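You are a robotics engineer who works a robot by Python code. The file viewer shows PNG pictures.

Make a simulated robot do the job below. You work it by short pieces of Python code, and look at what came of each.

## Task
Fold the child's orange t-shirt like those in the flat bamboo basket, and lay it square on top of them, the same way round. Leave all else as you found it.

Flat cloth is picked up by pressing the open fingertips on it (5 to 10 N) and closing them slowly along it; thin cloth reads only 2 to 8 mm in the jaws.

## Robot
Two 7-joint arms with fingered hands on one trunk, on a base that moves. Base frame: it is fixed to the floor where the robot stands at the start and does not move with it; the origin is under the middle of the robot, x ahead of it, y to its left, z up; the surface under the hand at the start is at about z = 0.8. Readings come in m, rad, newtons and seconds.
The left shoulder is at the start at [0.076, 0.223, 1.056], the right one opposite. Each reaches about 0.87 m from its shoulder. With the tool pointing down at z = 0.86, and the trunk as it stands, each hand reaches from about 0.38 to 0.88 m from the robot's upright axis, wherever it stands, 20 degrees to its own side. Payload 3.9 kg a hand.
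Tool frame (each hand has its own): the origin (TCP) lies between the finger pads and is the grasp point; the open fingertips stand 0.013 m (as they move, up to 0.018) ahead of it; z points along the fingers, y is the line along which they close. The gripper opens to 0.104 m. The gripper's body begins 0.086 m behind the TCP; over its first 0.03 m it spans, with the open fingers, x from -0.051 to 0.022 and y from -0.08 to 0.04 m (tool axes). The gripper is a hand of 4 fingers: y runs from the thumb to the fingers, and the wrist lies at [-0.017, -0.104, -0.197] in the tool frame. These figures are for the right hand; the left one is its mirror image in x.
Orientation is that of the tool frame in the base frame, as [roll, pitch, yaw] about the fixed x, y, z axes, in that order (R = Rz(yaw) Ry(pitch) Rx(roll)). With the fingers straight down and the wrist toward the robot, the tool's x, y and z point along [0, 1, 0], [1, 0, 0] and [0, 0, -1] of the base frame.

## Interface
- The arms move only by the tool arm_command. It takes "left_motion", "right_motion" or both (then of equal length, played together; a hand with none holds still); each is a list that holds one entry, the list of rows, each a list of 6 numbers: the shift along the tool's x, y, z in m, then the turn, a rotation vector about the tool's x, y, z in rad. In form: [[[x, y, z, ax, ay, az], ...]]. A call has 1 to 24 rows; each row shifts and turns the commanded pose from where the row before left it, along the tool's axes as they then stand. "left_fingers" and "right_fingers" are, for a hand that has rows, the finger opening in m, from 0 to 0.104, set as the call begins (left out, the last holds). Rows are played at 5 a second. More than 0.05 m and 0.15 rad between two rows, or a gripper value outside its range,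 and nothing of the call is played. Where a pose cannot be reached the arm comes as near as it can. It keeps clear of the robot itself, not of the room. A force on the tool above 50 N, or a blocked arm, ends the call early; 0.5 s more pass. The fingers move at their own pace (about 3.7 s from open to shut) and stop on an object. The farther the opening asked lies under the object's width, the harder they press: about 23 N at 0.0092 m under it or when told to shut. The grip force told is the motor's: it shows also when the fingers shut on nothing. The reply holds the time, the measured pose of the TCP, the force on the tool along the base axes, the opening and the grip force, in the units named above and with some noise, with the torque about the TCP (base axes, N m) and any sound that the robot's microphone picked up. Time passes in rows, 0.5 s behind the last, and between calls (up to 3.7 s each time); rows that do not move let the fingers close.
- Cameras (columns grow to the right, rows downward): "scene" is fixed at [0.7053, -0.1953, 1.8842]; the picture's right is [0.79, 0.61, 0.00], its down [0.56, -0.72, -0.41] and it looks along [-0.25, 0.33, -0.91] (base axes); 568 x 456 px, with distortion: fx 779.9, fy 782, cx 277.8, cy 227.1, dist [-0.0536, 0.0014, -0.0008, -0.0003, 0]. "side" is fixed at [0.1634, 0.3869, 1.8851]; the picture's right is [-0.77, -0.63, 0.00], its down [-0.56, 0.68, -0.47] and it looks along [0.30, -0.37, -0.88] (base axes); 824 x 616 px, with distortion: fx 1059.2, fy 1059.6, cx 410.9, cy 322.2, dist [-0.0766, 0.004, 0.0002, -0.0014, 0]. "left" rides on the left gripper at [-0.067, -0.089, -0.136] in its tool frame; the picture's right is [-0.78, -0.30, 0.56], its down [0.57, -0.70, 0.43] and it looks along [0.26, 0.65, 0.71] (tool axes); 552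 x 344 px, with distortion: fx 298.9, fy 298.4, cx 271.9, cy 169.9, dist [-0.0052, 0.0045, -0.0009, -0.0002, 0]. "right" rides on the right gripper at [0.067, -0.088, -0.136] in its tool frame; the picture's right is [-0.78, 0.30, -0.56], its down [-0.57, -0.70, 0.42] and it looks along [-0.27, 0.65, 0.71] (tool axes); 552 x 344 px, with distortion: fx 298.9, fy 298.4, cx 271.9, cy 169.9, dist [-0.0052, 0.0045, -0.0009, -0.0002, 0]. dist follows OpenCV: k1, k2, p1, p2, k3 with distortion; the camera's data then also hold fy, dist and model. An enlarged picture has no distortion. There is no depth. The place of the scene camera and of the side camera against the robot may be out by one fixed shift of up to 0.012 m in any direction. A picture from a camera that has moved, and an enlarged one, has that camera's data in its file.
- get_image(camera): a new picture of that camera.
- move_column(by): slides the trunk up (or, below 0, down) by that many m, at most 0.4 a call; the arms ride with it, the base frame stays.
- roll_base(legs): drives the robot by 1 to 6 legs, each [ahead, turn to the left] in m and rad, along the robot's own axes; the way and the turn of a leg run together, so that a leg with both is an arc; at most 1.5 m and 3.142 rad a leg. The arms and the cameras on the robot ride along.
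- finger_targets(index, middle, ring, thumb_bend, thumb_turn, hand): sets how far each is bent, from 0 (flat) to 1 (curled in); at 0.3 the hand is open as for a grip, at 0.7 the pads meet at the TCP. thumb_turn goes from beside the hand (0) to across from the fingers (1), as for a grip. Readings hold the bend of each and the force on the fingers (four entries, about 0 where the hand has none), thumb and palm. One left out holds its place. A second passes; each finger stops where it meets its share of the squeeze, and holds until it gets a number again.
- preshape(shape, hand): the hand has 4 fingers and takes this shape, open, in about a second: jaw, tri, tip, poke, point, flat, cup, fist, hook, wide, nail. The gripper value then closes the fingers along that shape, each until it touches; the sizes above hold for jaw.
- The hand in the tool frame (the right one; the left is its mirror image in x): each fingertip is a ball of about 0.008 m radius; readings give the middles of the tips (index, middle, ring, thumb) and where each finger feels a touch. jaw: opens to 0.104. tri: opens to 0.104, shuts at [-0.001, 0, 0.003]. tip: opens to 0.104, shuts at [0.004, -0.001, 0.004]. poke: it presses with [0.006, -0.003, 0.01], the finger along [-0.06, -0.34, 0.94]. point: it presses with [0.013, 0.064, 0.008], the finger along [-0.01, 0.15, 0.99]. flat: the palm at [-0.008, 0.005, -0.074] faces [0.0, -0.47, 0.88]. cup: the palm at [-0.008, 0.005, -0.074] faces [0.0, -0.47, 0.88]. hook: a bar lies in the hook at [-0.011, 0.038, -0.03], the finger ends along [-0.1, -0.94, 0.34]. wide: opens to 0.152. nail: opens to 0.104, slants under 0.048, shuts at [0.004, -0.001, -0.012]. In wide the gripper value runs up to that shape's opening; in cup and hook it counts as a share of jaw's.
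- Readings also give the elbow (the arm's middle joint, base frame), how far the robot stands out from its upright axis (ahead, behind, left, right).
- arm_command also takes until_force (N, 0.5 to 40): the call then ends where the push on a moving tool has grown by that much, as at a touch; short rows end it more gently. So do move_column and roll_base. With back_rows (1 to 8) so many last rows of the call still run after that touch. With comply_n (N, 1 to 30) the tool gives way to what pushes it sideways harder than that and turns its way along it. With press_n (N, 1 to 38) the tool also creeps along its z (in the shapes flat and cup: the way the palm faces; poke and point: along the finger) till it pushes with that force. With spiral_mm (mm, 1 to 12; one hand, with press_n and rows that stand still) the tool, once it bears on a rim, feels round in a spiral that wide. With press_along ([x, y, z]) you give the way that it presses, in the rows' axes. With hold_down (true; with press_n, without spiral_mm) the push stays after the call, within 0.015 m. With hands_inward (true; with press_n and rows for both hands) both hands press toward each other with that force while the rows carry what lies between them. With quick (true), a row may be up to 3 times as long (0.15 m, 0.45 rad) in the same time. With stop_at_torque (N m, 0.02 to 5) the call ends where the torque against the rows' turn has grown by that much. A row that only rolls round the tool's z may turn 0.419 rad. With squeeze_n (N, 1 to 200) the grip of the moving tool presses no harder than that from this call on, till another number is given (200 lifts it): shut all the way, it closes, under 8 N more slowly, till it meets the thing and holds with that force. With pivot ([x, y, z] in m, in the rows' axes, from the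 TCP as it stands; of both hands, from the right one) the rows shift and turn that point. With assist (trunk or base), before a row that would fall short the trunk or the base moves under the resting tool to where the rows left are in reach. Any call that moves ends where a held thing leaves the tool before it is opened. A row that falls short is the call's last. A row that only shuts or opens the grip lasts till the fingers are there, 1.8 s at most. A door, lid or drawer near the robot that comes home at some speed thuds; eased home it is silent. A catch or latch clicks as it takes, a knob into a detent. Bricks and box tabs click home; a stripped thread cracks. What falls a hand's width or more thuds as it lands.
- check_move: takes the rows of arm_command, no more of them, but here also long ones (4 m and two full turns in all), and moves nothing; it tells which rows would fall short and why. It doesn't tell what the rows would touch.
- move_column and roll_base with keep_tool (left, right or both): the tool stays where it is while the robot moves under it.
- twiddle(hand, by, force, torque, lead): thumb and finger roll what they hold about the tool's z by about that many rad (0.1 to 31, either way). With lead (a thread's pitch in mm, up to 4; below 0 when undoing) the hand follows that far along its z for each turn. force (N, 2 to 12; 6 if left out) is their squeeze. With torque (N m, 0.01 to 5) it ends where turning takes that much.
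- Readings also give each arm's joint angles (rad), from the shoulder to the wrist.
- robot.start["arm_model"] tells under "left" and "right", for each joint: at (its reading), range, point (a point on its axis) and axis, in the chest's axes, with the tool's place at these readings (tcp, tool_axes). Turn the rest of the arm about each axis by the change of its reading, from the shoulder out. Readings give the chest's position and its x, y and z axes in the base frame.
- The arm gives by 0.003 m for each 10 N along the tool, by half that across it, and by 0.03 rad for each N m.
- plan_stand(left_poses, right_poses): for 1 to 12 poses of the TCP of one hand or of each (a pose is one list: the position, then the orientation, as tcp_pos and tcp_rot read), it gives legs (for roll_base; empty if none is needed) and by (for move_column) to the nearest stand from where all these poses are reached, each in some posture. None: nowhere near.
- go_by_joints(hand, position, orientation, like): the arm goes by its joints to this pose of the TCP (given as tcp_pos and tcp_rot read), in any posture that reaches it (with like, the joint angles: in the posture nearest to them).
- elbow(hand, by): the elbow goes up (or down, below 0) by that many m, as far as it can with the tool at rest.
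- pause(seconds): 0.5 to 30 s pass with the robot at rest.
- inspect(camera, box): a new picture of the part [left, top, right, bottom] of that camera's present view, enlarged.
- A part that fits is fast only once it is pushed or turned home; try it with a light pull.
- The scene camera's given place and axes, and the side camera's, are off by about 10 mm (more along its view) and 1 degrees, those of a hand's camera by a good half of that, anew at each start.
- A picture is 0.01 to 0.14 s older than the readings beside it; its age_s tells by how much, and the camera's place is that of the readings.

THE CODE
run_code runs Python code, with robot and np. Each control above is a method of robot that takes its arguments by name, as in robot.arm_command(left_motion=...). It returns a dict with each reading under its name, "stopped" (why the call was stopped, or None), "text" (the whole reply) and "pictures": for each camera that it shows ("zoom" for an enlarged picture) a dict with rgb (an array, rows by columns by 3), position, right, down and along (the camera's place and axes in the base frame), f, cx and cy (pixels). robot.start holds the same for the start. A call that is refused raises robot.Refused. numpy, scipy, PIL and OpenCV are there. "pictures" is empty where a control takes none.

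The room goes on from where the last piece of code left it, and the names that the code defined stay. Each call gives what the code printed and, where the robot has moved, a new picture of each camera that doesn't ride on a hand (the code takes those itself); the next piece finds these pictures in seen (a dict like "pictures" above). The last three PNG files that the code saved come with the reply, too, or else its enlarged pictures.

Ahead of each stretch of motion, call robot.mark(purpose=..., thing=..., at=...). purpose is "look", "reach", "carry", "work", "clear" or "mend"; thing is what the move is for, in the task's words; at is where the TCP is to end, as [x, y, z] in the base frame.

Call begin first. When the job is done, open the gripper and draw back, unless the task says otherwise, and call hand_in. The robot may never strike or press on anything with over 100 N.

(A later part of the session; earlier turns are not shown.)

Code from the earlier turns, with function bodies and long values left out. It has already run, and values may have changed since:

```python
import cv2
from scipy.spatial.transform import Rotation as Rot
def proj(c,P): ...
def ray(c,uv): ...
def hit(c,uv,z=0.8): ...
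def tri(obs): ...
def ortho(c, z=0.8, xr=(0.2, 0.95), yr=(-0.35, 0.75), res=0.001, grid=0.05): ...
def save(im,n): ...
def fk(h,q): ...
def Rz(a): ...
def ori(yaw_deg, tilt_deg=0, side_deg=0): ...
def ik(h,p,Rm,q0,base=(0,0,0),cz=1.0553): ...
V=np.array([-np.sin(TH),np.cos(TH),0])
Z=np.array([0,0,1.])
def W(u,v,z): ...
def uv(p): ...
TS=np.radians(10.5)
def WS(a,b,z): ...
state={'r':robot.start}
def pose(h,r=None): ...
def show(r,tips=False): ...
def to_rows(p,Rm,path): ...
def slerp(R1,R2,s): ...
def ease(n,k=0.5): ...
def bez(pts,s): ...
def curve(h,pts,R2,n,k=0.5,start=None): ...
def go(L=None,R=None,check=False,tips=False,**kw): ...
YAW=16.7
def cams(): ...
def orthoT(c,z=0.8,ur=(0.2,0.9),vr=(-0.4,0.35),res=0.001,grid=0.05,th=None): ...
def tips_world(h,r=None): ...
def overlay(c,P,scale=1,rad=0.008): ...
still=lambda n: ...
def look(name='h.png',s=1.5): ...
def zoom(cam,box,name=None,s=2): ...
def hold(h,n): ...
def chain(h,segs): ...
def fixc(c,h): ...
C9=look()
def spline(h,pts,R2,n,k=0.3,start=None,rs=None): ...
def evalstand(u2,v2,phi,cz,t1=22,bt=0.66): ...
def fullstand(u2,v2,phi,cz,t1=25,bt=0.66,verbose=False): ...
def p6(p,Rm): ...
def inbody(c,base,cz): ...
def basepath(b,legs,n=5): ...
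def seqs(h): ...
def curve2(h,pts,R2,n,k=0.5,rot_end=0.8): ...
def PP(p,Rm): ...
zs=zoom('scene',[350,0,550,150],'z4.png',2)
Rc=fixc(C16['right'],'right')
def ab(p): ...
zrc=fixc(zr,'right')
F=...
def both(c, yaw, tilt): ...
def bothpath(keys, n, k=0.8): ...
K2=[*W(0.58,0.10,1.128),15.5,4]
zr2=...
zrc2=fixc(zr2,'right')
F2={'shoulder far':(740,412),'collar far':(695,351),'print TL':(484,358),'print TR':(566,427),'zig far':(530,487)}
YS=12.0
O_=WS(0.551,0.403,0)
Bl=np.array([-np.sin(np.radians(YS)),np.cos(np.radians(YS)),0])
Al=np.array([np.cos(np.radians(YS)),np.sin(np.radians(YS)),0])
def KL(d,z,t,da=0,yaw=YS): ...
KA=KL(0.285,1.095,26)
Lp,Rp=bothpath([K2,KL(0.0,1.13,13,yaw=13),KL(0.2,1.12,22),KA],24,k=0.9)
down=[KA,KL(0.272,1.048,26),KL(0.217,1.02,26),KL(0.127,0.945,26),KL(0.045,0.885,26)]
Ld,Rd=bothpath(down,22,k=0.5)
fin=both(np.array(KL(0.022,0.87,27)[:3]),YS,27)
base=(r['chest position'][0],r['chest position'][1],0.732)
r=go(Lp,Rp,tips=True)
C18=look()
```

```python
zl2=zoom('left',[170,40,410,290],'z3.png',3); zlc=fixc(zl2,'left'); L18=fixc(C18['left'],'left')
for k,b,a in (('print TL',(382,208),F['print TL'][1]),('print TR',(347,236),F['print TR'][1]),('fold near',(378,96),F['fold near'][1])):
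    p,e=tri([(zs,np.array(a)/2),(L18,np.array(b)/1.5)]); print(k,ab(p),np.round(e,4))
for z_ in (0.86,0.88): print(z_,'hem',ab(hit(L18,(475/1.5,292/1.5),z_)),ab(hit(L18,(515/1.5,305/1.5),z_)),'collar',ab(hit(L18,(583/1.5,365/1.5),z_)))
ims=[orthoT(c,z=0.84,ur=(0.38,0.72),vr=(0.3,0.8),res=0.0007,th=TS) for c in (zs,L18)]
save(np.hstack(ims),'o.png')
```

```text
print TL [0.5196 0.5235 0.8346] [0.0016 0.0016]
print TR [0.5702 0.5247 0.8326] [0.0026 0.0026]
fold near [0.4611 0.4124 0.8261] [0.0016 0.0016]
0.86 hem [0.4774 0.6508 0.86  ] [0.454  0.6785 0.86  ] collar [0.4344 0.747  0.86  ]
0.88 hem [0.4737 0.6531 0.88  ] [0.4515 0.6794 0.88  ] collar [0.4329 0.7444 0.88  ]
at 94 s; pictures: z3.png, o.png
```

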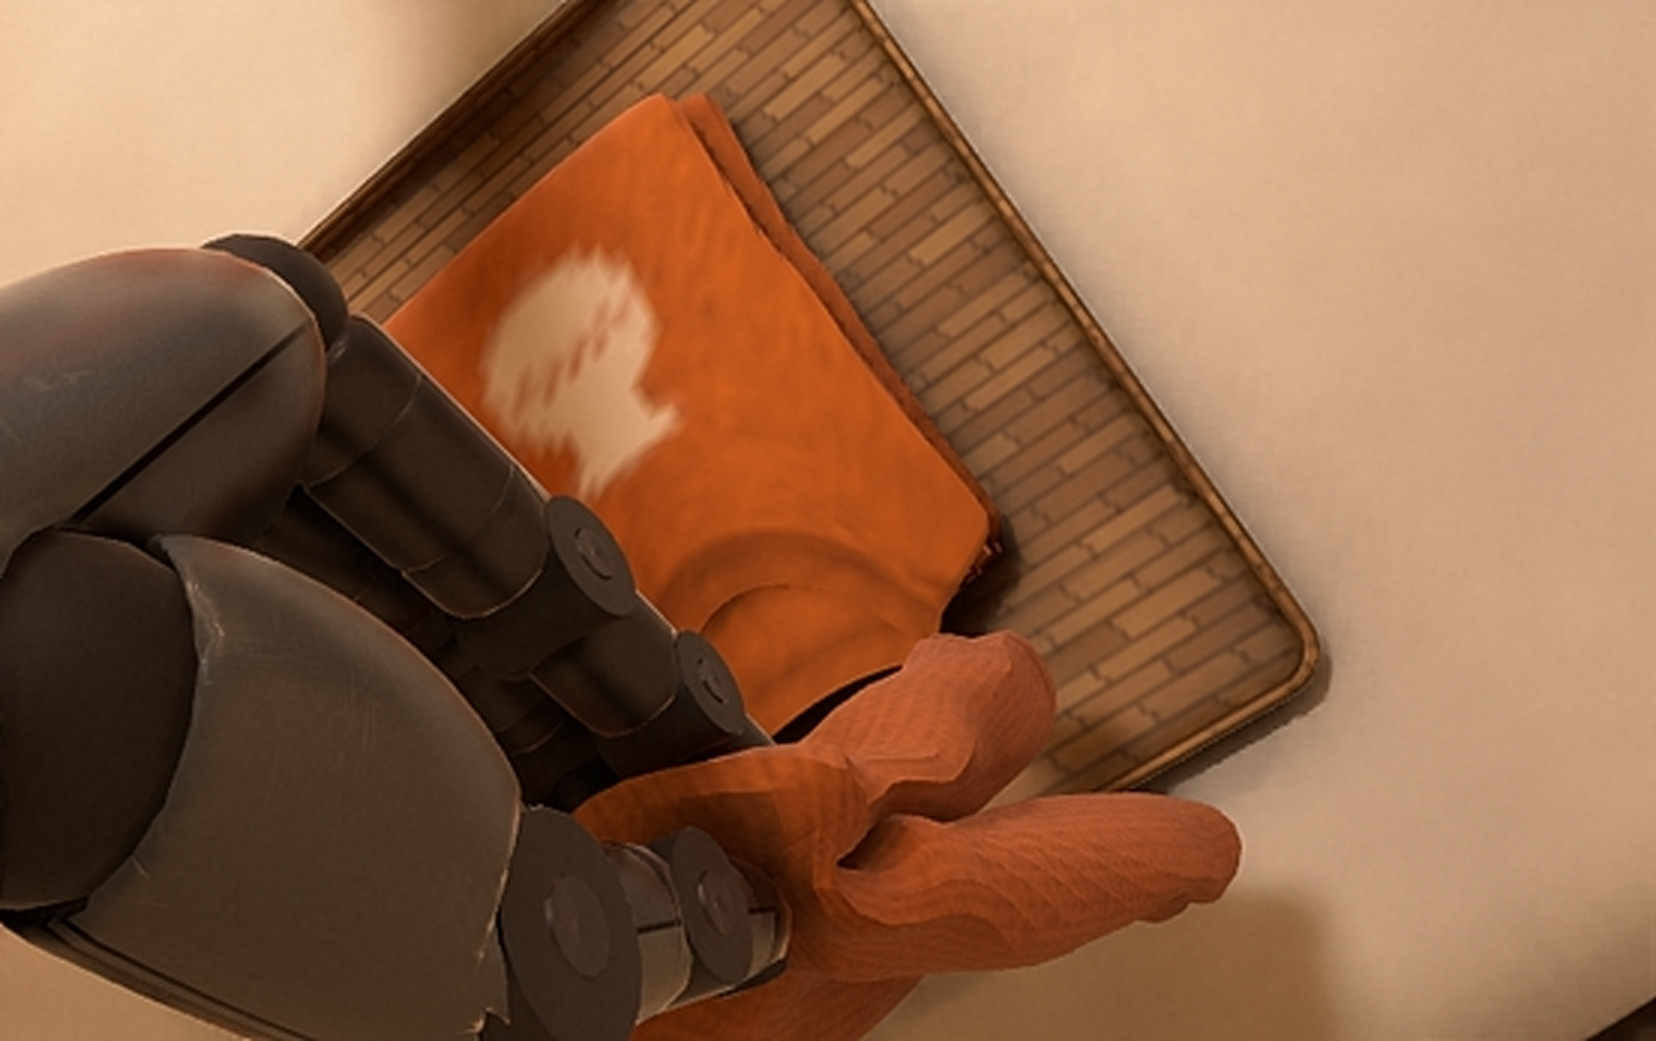

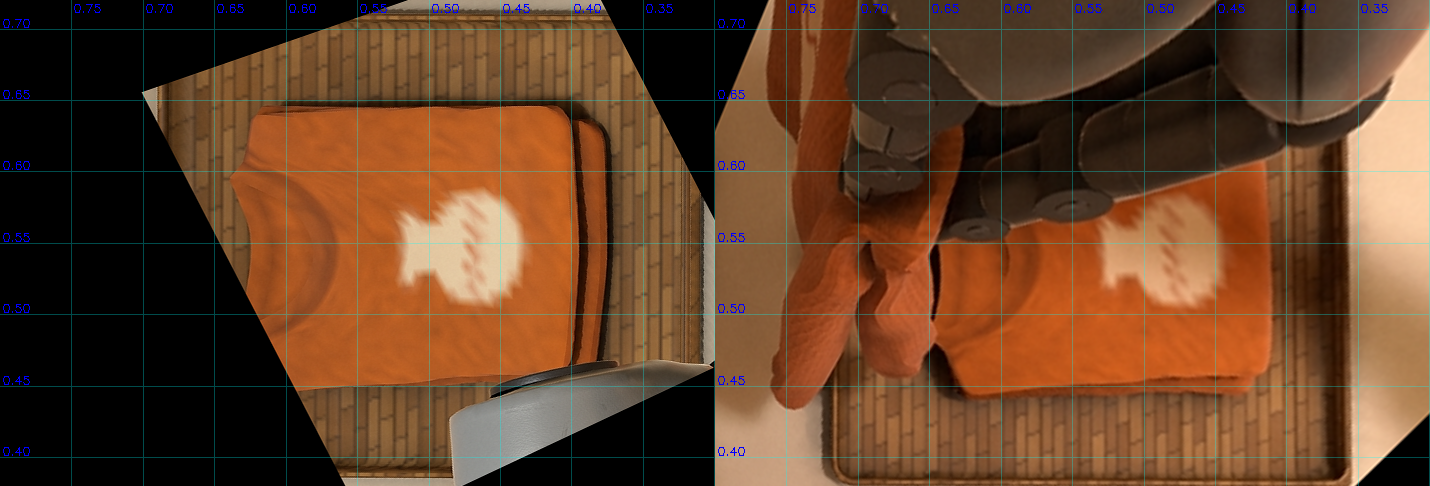

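```python
O_=WS(0.551,0.407,0)
down=[KL(0.281,1.095,26),KL(0.266,1.046,26),KL(0.212,1.016,26),KL(0.125,0.94,26),KL(0.04,0.878,26)]
Ld,Rd=bothpath(down,24,k=0.5)
robot.mark(purpose='carry',thing="child's orange t-shirt (lay on the stack)",at=[float(x) for x in Ld[-1][0]])
r=go(Ld,Rd,tips=True)
C19=look()
zs19=zoom('scene',[330,0,568,190],'z1.png',2)
ims=[orthoT(c,z=0.85,ur=(0.38,0.72),vr=(0.3,0.75),res=0.0008,th=TS) for c in (zs19,fixc(C19['left'],'left'),fixc(C19['right'],'right'))]
save(np.hstack(ims),'o.png')
```

```text
t 99.6 stopped None base [0.0566, 0.1388, 0.732] chest [0.0542, 0.1418, 1.1551]
  left uvz [0.5261 0.3839 0.8766] rot [-2.689 -0.003  0.208] F [0.1, 0.1, 0.0] w 0.0 g 23.0 ff [0.0, 0.0, 0.0, 0.1, 0.0, 0.0] elbow [0.25 0.59 1.12]
    tips [[-0.0072, 0.0024, 0.004], [0.0106, 0.0041, 0.0043], [0.0288, 0.0013, 0.0004], [0.0004, -0.0147, 0.003]] q [1.22, 0.819, -1.22, 1.885, 1.552, -1.396, -0.815]
  right uvz [0.6659 0.385  0.8823] rot [ 2.684 -0.005 -2.923] F [-0.2, 0.5, -0.2] w 0.0 g 23.5 ff [0.1, 0.1, 0.0, 0.0, 0.1, 0.1] elbow [ 0.54 -0.11  1.11]
    tips [[0.0064, 0.0029, 0.0042], [-0.0114, 0.0042, 0.0052], [-0.0291, 0.0005, 0.0003], [-0.0008, -0.0152, 0.0039]] q [1.079, 0.96, -1.293, 1.747, 1.529, -0.244, -0.197]
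at 100 s; pictures: scene, side, h.png, z1.png, o.png
```

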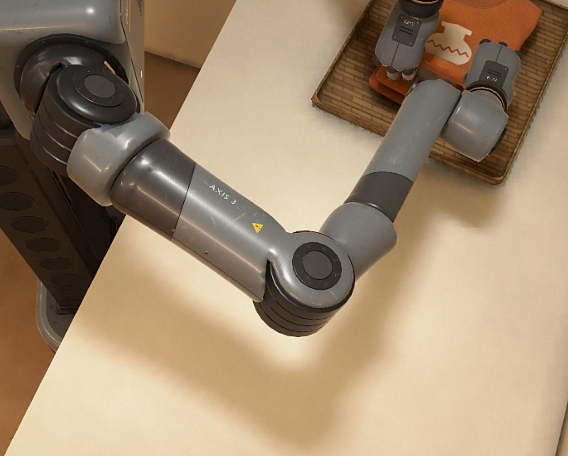

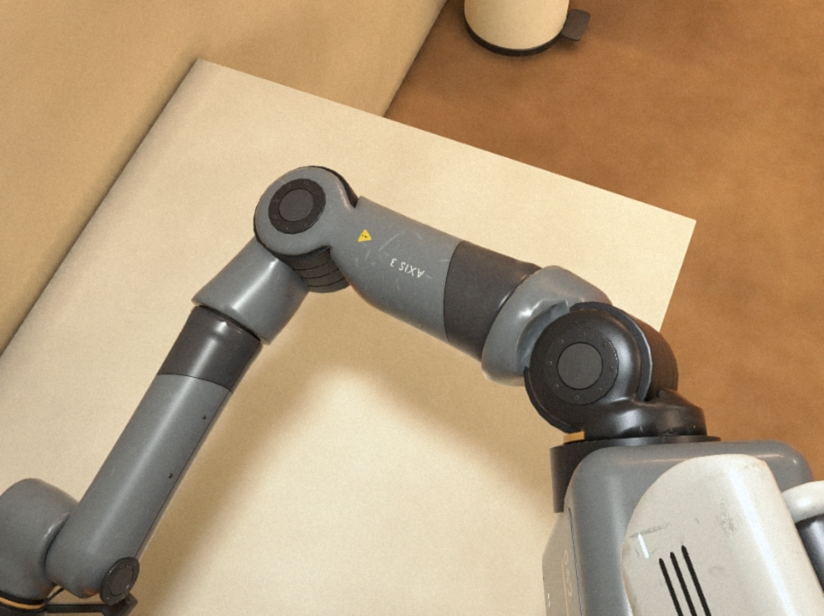

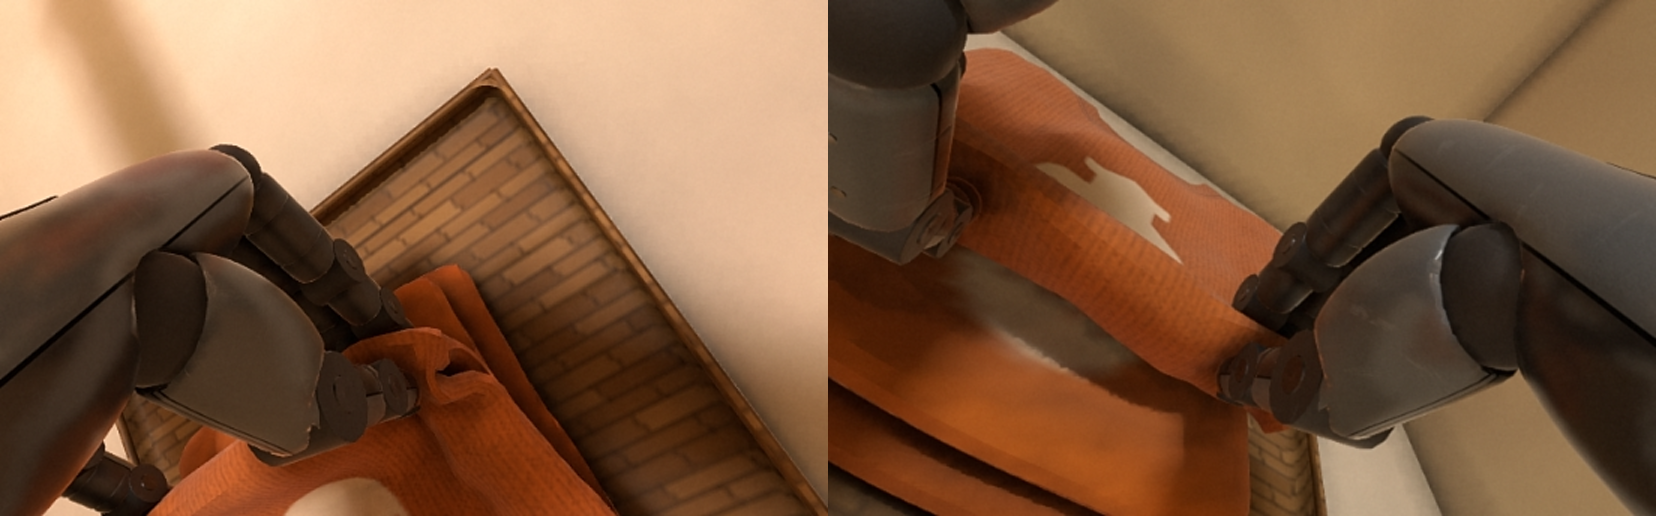

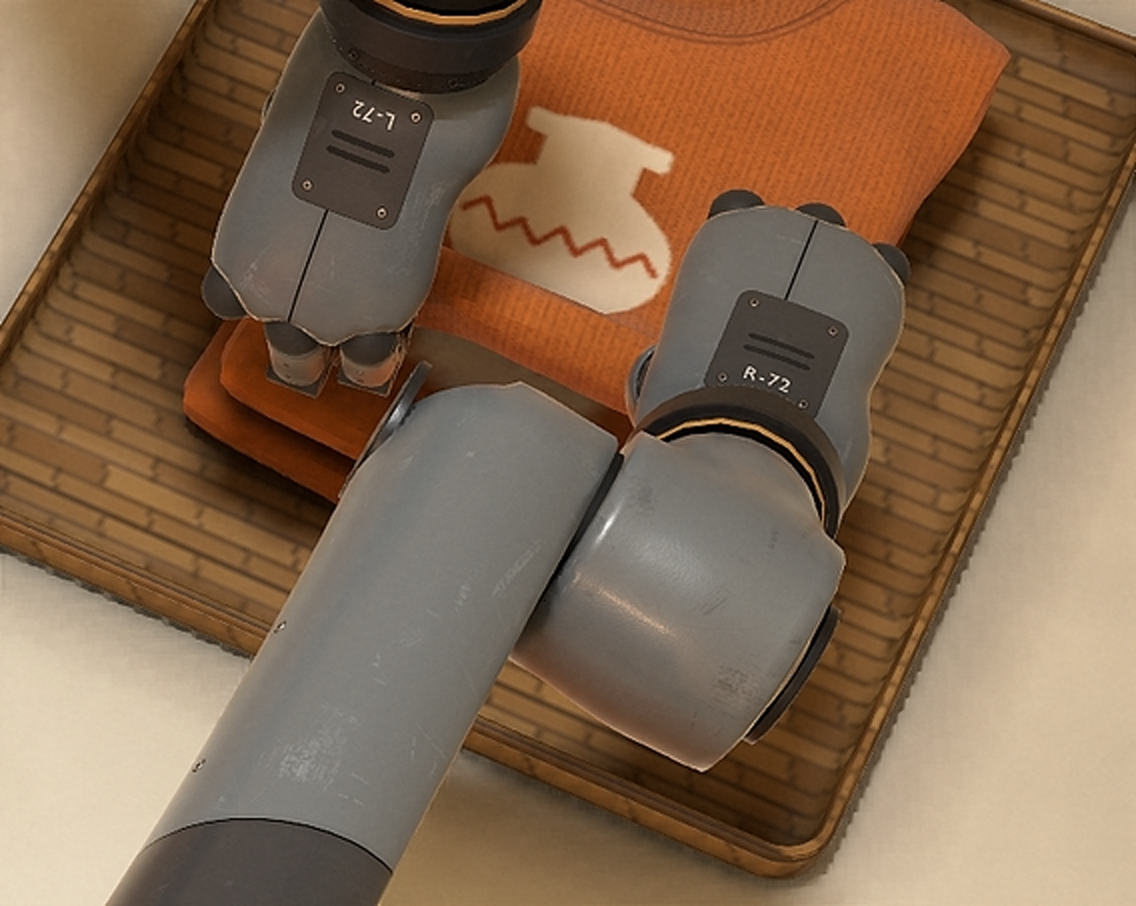

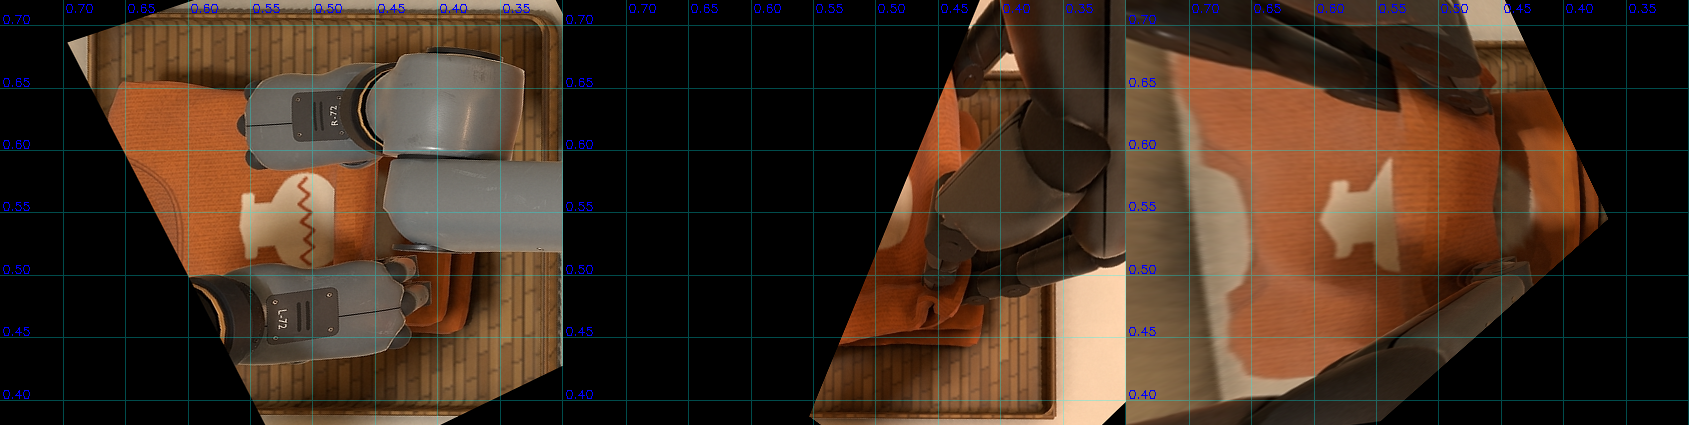

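```python
Lf,Rf=bothpath([KL(0.04,0.878,26),KL(0.027,0.869,27,0.001),KL(0.018,0.866,28,0.002)],5,k=0.5)
robot.mark(purpose='carry',thing="child's orange t-shirt (lay on the stack)",at=[float(x) for x in Lf[-1][0]])
r=go(Lf,Rf,tips=True)
C20=look()
zs20=zoom('scene',[330,0,568,190],'z1.png',2)
ims=[orthoT(zs,z=0.835,ur=(0.38,0.72),vr=(0.3,0.75),res=0.0008,th=TS),orthoT(zs20,z=0.858,ur=(0.38,0.72),vr=(0.3,0.75),res=0.0008,th=TS)]
save(np.hstack(ims),'o.png')
```

```text
t 101.5 stopped None base [0.0566, 0.1388, 0.732] chest [0.0541, 0.1419, 1.1552]
  left uvz [0.5255 0.3634 0.863 ] rot [-2.651  0.003  0.208] F [-0.3, 0.4, 1.2] w 0.0 g 23.1 ff [0.0, 0.1, 0.0, 0.0, 0.0, 0.1] elbow [0.26 0.58 1.12]
    tips [[-0.0072, 0.0024, 0.004], [0.0106, 0.0041, 0.0043], [0.0288, 0.0013, 0.0004], [0.0017, -0.0158, 0.0028]] q [1.229, 0.752, -1.264, 1.88, 1.491, -1.398, -0.749]
  right uvz [0.665  0.3631 0.8709] rot [ 2.656  0.003 -2.939] F [-0.3, 0.7, 0.2] w 0.0 g 23.2 ff [0.1, 0.0, 0.0, 0.1, 0.0, 0.0] elbow [ 0.54 -0.13  1.11]
    tips [[0.0064, 0.0029, 0.0042], [-0.0114, 0.0042, 0.0052], [-0.0291, 0.0005, 0.0003], [-0.0008, -0.0152, 0.0039]] q [1.051, 1.025, -1.332, 1.799, 1.513, -0.159, -0.199]
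at 102 s; pictures: scene, side, h.png, z1.png, o.png
```

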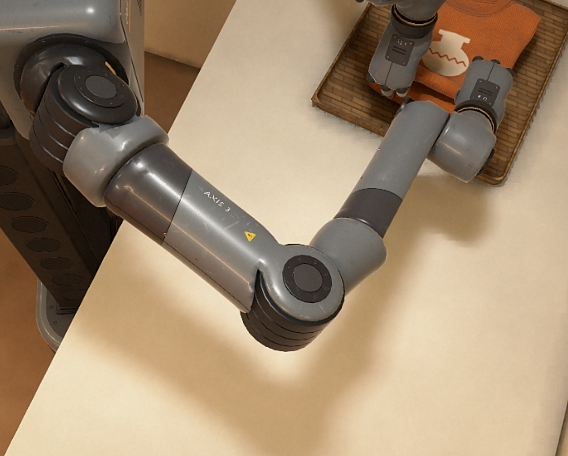

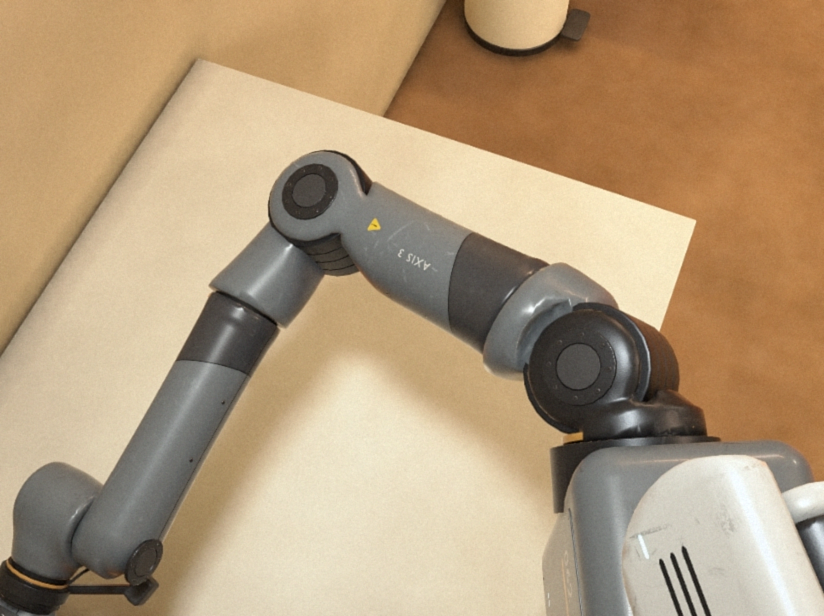

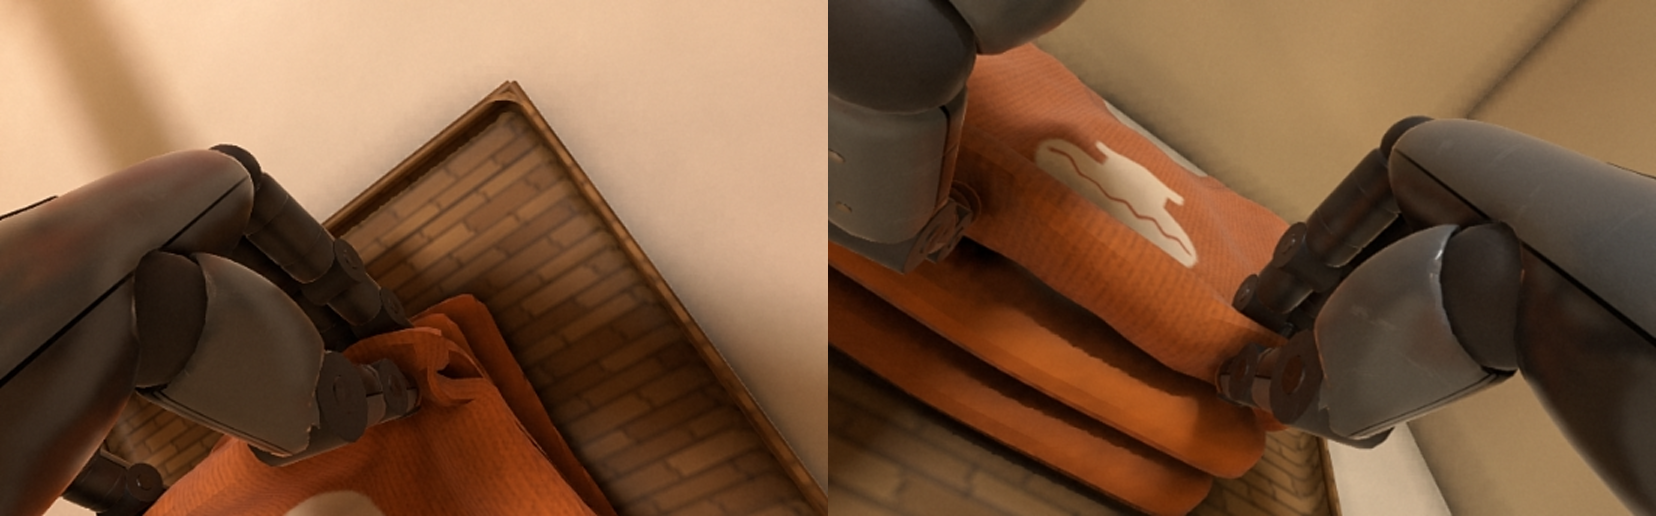

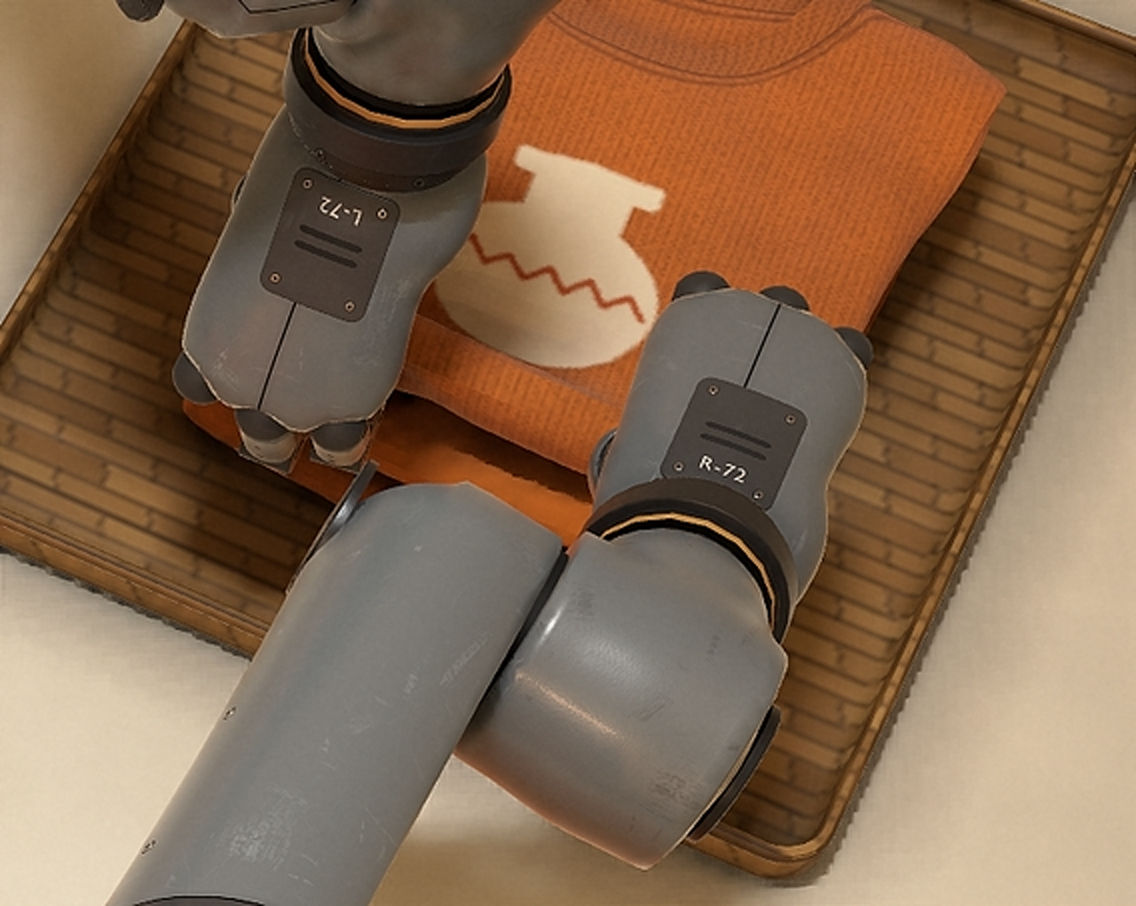

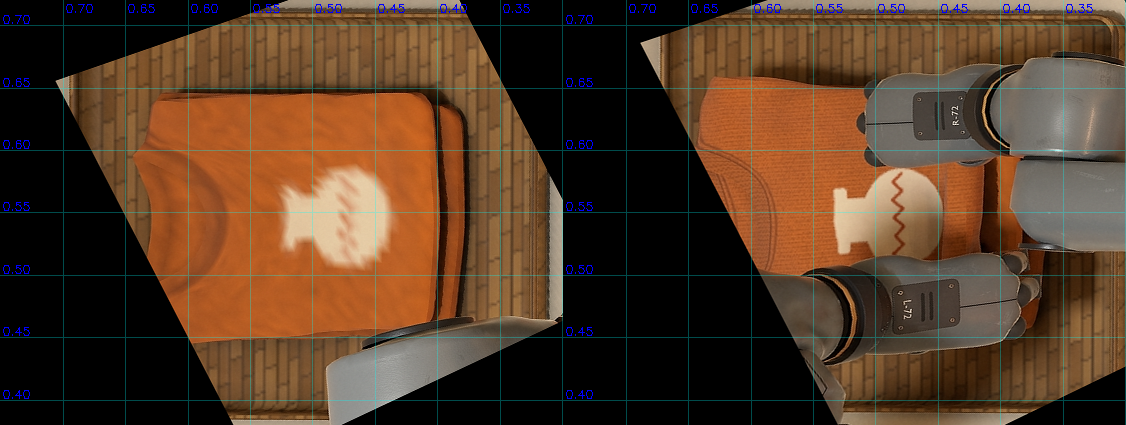

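```python
Lf,Rf=bothpath([KL(0.018,0.866,28,0.002),KL(0.011,0.866,28,0.002)],2,k=0.0)
r=go(Lf,Rf)
Lr,Rr=bothpath([KL(0.011,0.866,28,0.002),KL(-0.005,0.874,28,0.002),KL(-0.03,0.895,27,0.002),KL(-0.055,0.94,24,0.002)],9,k=0.5)
robot.mark(purpose='clear',thing="child's orange t-shirt",at=[float(x) for x in Lr[-1][0]])
r=go(hold('left',5)+Lr,hold('right',5)+Rr,left_fingers=0.05,right_fingers=0.05)
C21=look()
zs21=zoom('scene',[330,0,568,190],'z1.png',2)
```

```text
t 102.6 stopped None base [0.0566, 0.1388, 0.732] chest [0.054, 0.1419, 1.1552]
  left uvz [0.5259 0.3559 0.8633] rot [-2.651  0.003  0.208] F [-0.3, 0.2, 1.0] w 0.0 g 22.9 ff [0.0, 0.0, 0.0, 0.0, 0.0, 0.0] elbow [0.27 0.57 1.12]
  right uvz [0.6655 0.3555 0.8708] rot [ 2.648  0.    -2.932] F [-0.5, 0.8, 0.1] w 0.0 g 22.8 ff [0.0, 0.0, 0.1, 0.1, 0.0, 0.0] elbow [ 0.53 -0.14  1.11]
t 107.0 stopped None base [0.0566, 0.1388, 0.732] chest [0.0544, 0.1417, 1.1557]
  left uvz [0.5196 0.2902 0.9375] rot [-2.726 -0.006  0.212] F [-0.4, -0.2, -0.1] w 0.0498 g 0.1 ff [0.1, 0.0, 0.0, 0.1, 0.1, 0.0] elbow [0.29 0.56 1.14]
  right uvz [0.6591 0.2896 0.9444] rot [ 2.723  0.    -2.929] F [-0.3, -0.1, -0.2] w 0.0495 g 0.2 ff [0.0, 0.0, 0.0, 0.0, 0.1, 0.0] elbow [ 0.51 -0.2   1.16]
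at 107 s; pictures: scene, side, h.png, z1.png
```

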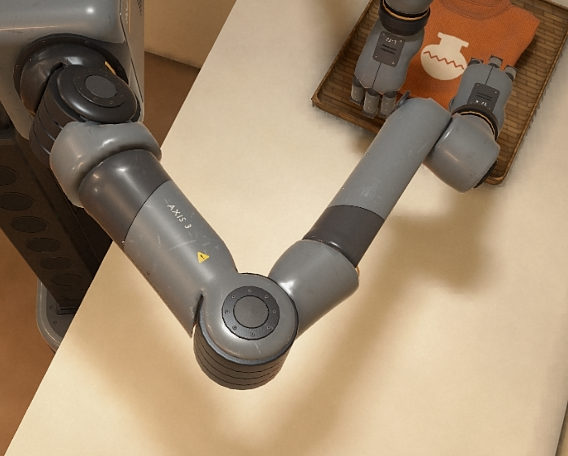

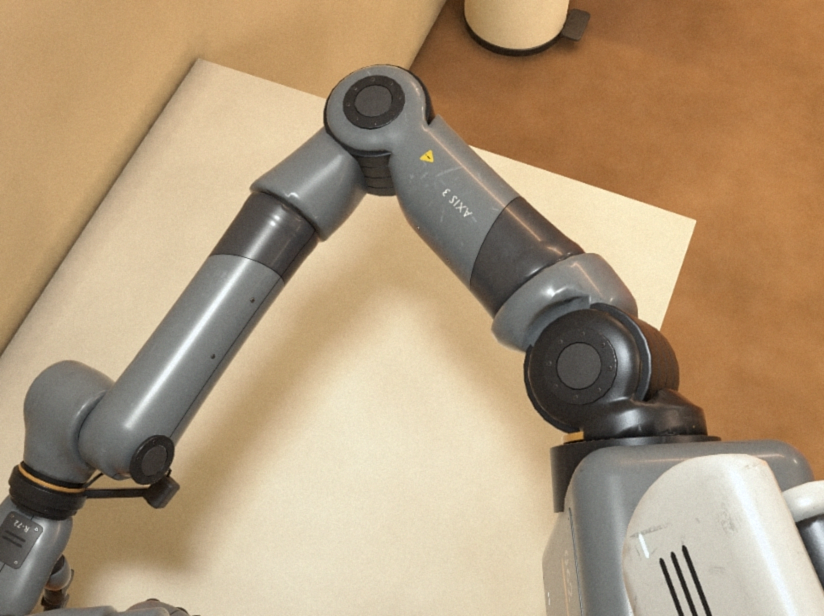

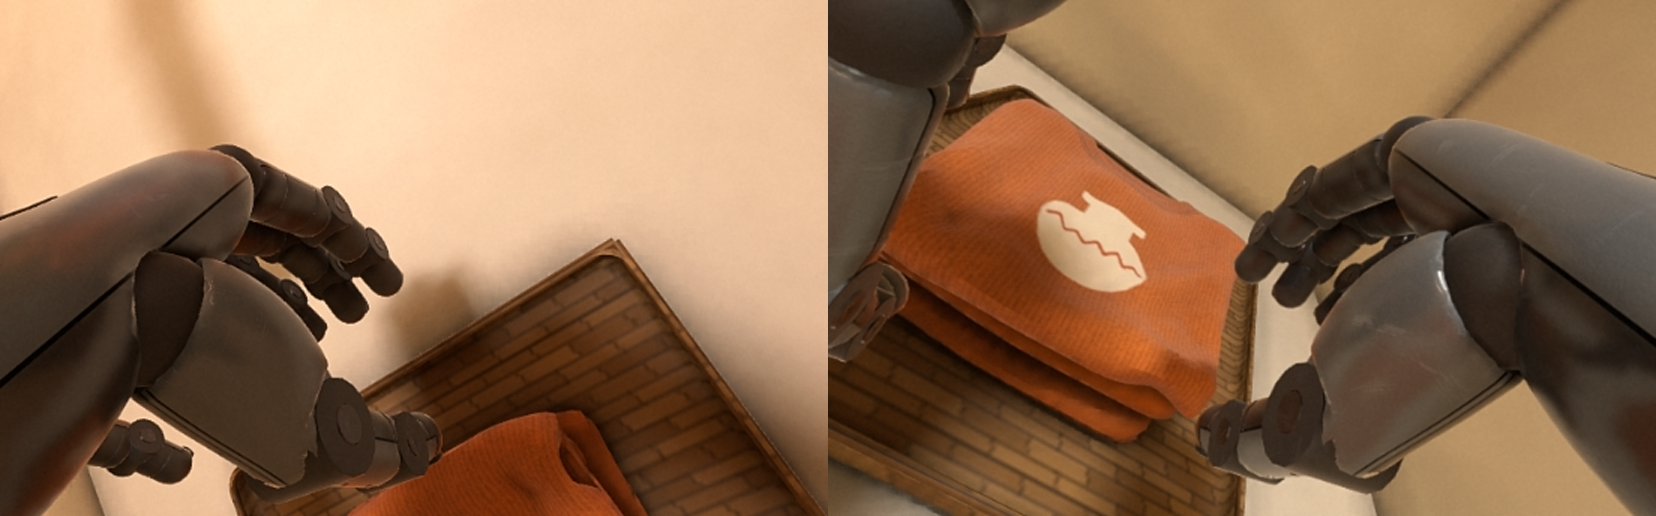

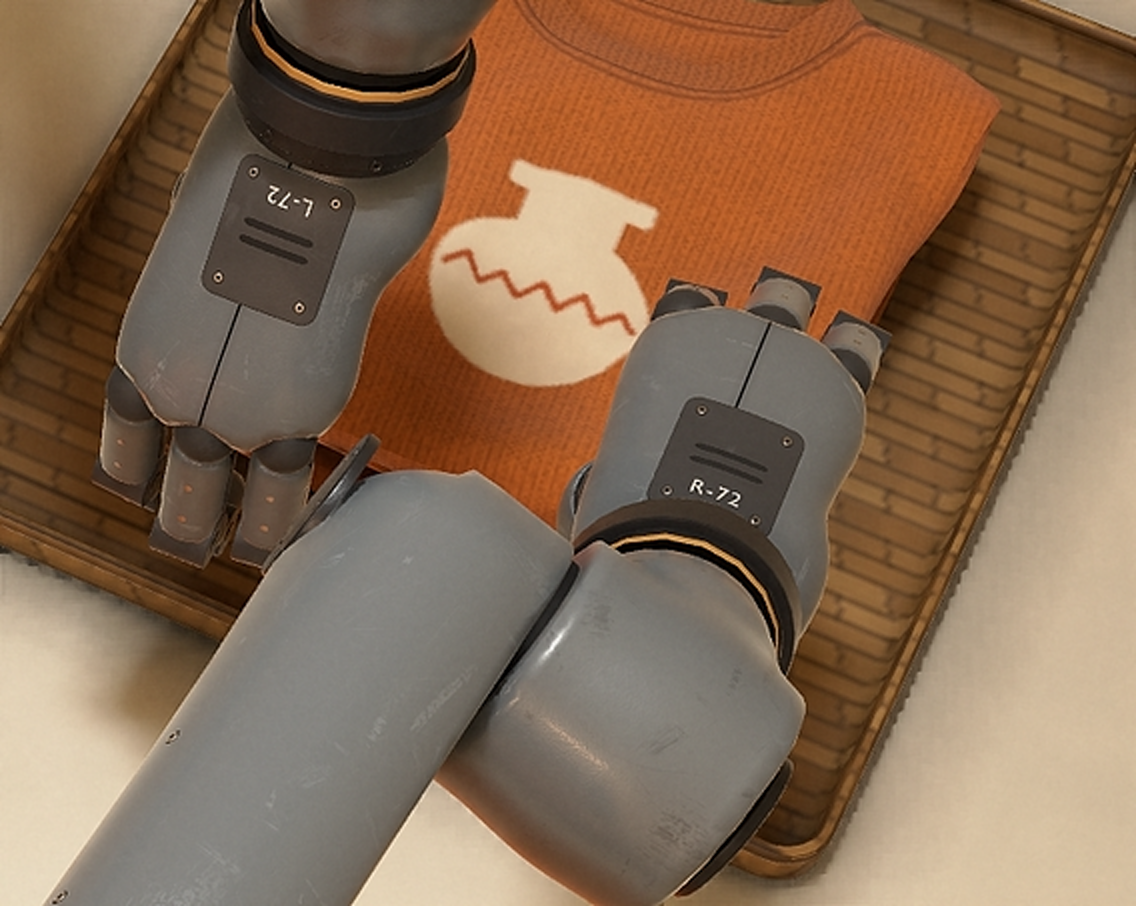

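```python
Lp=curve('left',[W(0.47,0.22,0.99),W(0.41,0.12,0.99)],ori(YAW-75),13)
Rp=curve('right',[W(0.655,0.17,1.0),W(0.65,0.0,1.02)],ori(YAW+85,5),13)
c=go(Lp,Rp,check=True)
if 'every row is in reach' in c['text']:
    robot.mark(purpose='clear',thing="child's orange t-shirt",at=[float(x) for x in Lp[-1][0]])
    r=go(Lp,Rp,left_fingers=0.104,right_fingers=0.104)
    C22=cams()
    zs22=zoom('scene',[340,0,568,180],'z1.png',2)
    zr22=zoom('right',[130,0,370,160],'z2.png',2)
    ims=[orthoT(zs,z=0.835,ur=(0.38,0.72),vr=(0.3,0.75),res=0.0008,th=TS),orthoT(zs22,z=0.858,ur=(0.38,0.72),vr=(0.3,0.75),res=0.0008,th=TS),orthoT(fixc(zr22,'right'),z=0.866,ur=(0.38,0.72),vr=(0.3,0.75),res=0.0008,th=TS)]
    save(np.hstack(ims),'o.png')
```

```text
every row is in reach
left fingertips at the last pose, as now bent (base frame): [[0.367, 0.2, 0.986], [0.385, 0.211, 0.986], [0.403, 0.222, 0.99], [0.341, 0.263, 0.987]]
right fingertips at the last pose, as now bent (base frame): [[0.606, 0.216, 1.019], [0.626, 0.222, 1.019], [0.647, 0.225, 1.022], [0.629, 0.154, 1.015]]
t 110.2 stopped None base [0.0566, 0.1388, 0.732] chest [0.0546, 0.1418, 1.1547]
  left uvz [0.4108 0.1203 0.9907] rot [3.138 0.005 0.553] F [-0.5, -0.3, -0.2] w 0.1037 g 0.0 ff [0.0, 0.0, 0.1, 0.0, 0.0, 0.0] elbow [0.29 0.55 1.11]
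  right uvz [0.6493 0.0002 1.0204] rot [ 3.058 -0.002 -2.942] F [-0.1, 0.2, -0.2] w 0.103 g 0.1 ff [0.1, 0.0, 0.1, 0.0, 0.0, 0.0] elbow [ 0.36 -0.29  1.28]
at 110 s; pictures: scene, side, z1.png, z2.png, o.png
```

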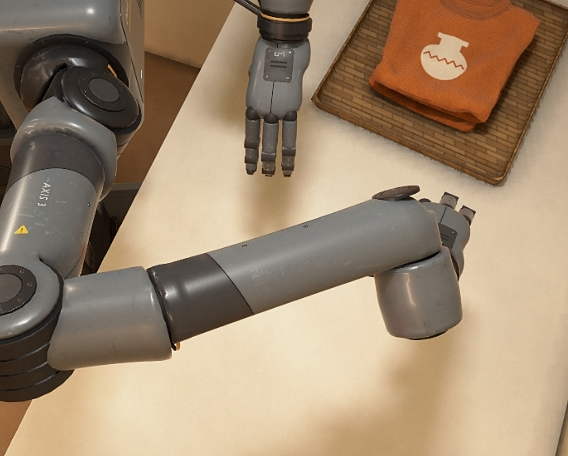

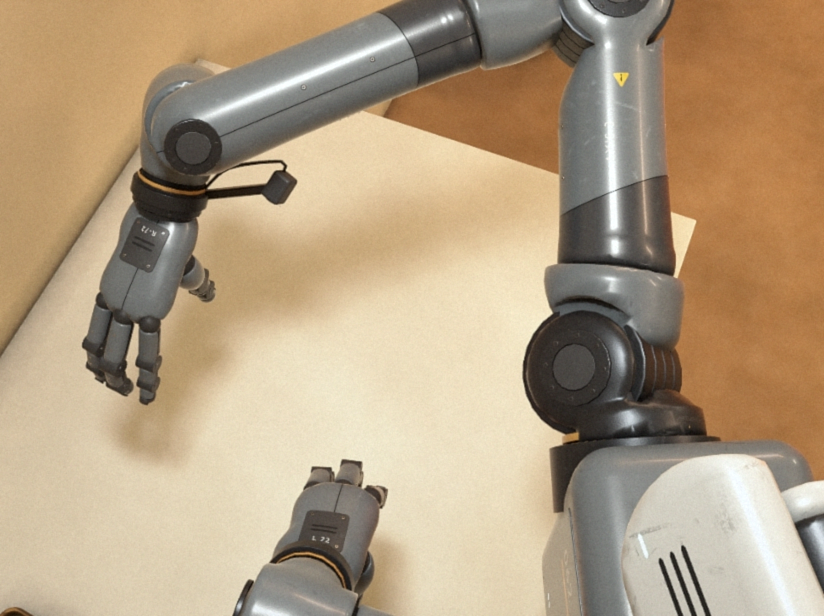

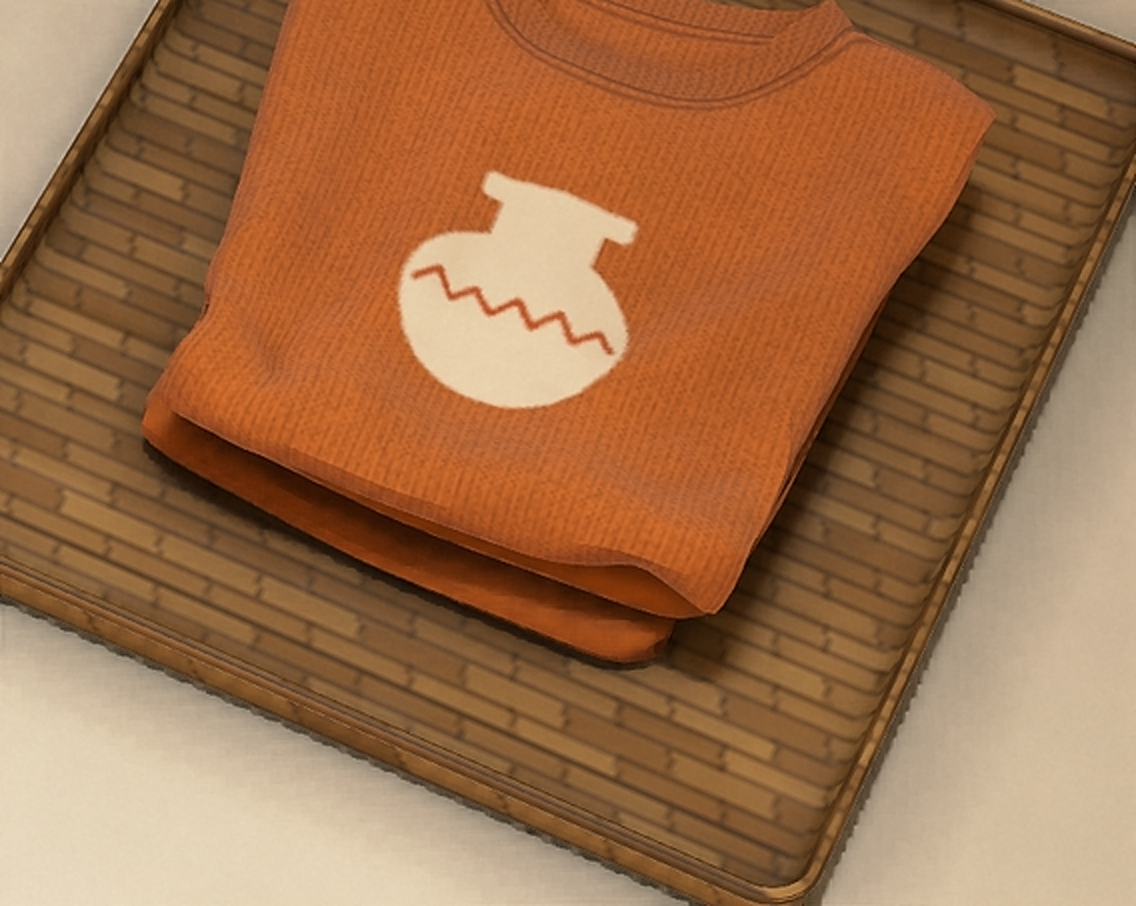

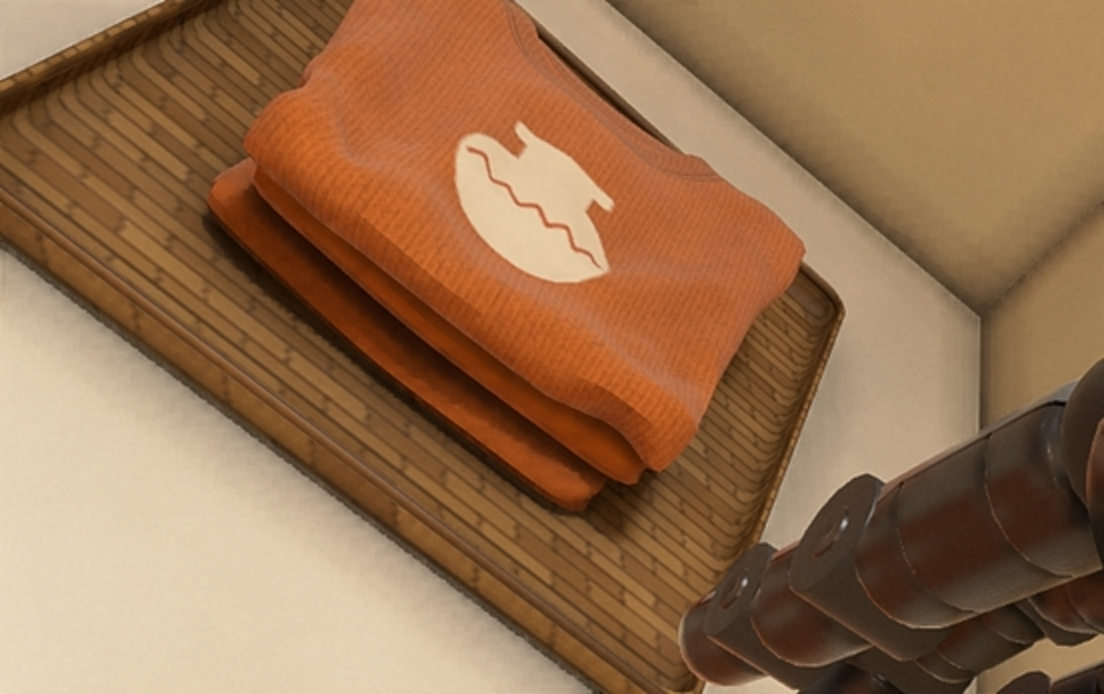

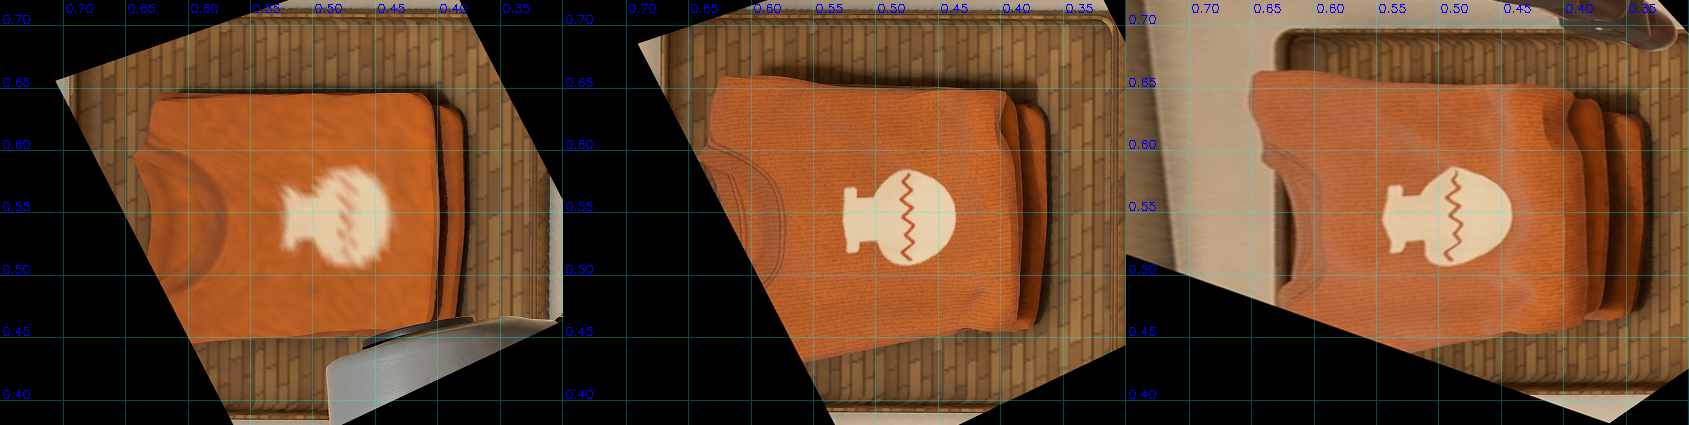

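```python
def fixR(c,pitch=0.018):
    c=fixc(c,'right'); hz=np.array([c['along'][0],c['along'][1],0]); 
    ax=np.cross(Z,V); Rc=Rot.from_rotvec(pitch*ax).as_matrix()
    for k in ('right','down','along'): c[k]=Rc@c[k]
    return c
R22=fixR(C22['right']); R21=fixR(C21['right']); ZR22=fixR(zr22)
print('table corner',uv(hit(ZR22,(980/2,315/2),0.8)),uv(hit(fixc(zr22,'right'),(980/2,315/2),0.8)))
for k,a,b,c_ in (('print TL',(490,173),(519,122),(1086,192)),('print TR',(636,225),(613,203),(1146,233)),('shoulder far',(996,117),(804,252),(1243,243)),('collar far',(833,0),(702,157),(1188,203)),('fold far',(713,613),(660,470),(1195,417))):
    o=[(zs22,np.array(a)/2),(ZR22,np.array(b)/2),(R21,np.array((c_[0]-828,c_[1]))/1.5)]
    p,e=tri(o); print(k,ab(p),np.round(e,4))
ims=[orthoT(c,z=0.862,ur=(0.36,0.72),vr=(0.33,0.72),res=0.0007,th=TS) for c in (zs22,R21,R22)]
save(np.hstack(ims),'o.png')
save(cv2.resize(C22['right']['rgb'][0:200,100:400],None,fx=4,fy=4,interpolation=cv2.INTER_CUBIC),'h.png')
save(cv2.resize(C21['right']['rgb'][30:320,0:320],None,fx=3.5,fy=3.5,interpolation=cv2.INTER_CUBIC),'h2.png')
```

```text
table corner [0.9085 0.7845 0.8   ] [0.9246 0.8329 0.8   ]
print TL [0.5217 0.5187 0.8619] [0.0023 0.0016 0.0037]
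print TR [0.5732 0.5185 0.8637] [0.0031 0.0008 0.0039]
shoulder far [0.6614 0.6161 0.8627] [0.0013 0.0004 0.001 ]
collar far [0.5954 0.6526 0.8466] [0.0018 0.0023 0.0041]
fold far [0.6485 0.3913 0.8602] [0.0032 0.0023 0.0025]
at 110 s; pictures: o.png, h.png, h2.png
```

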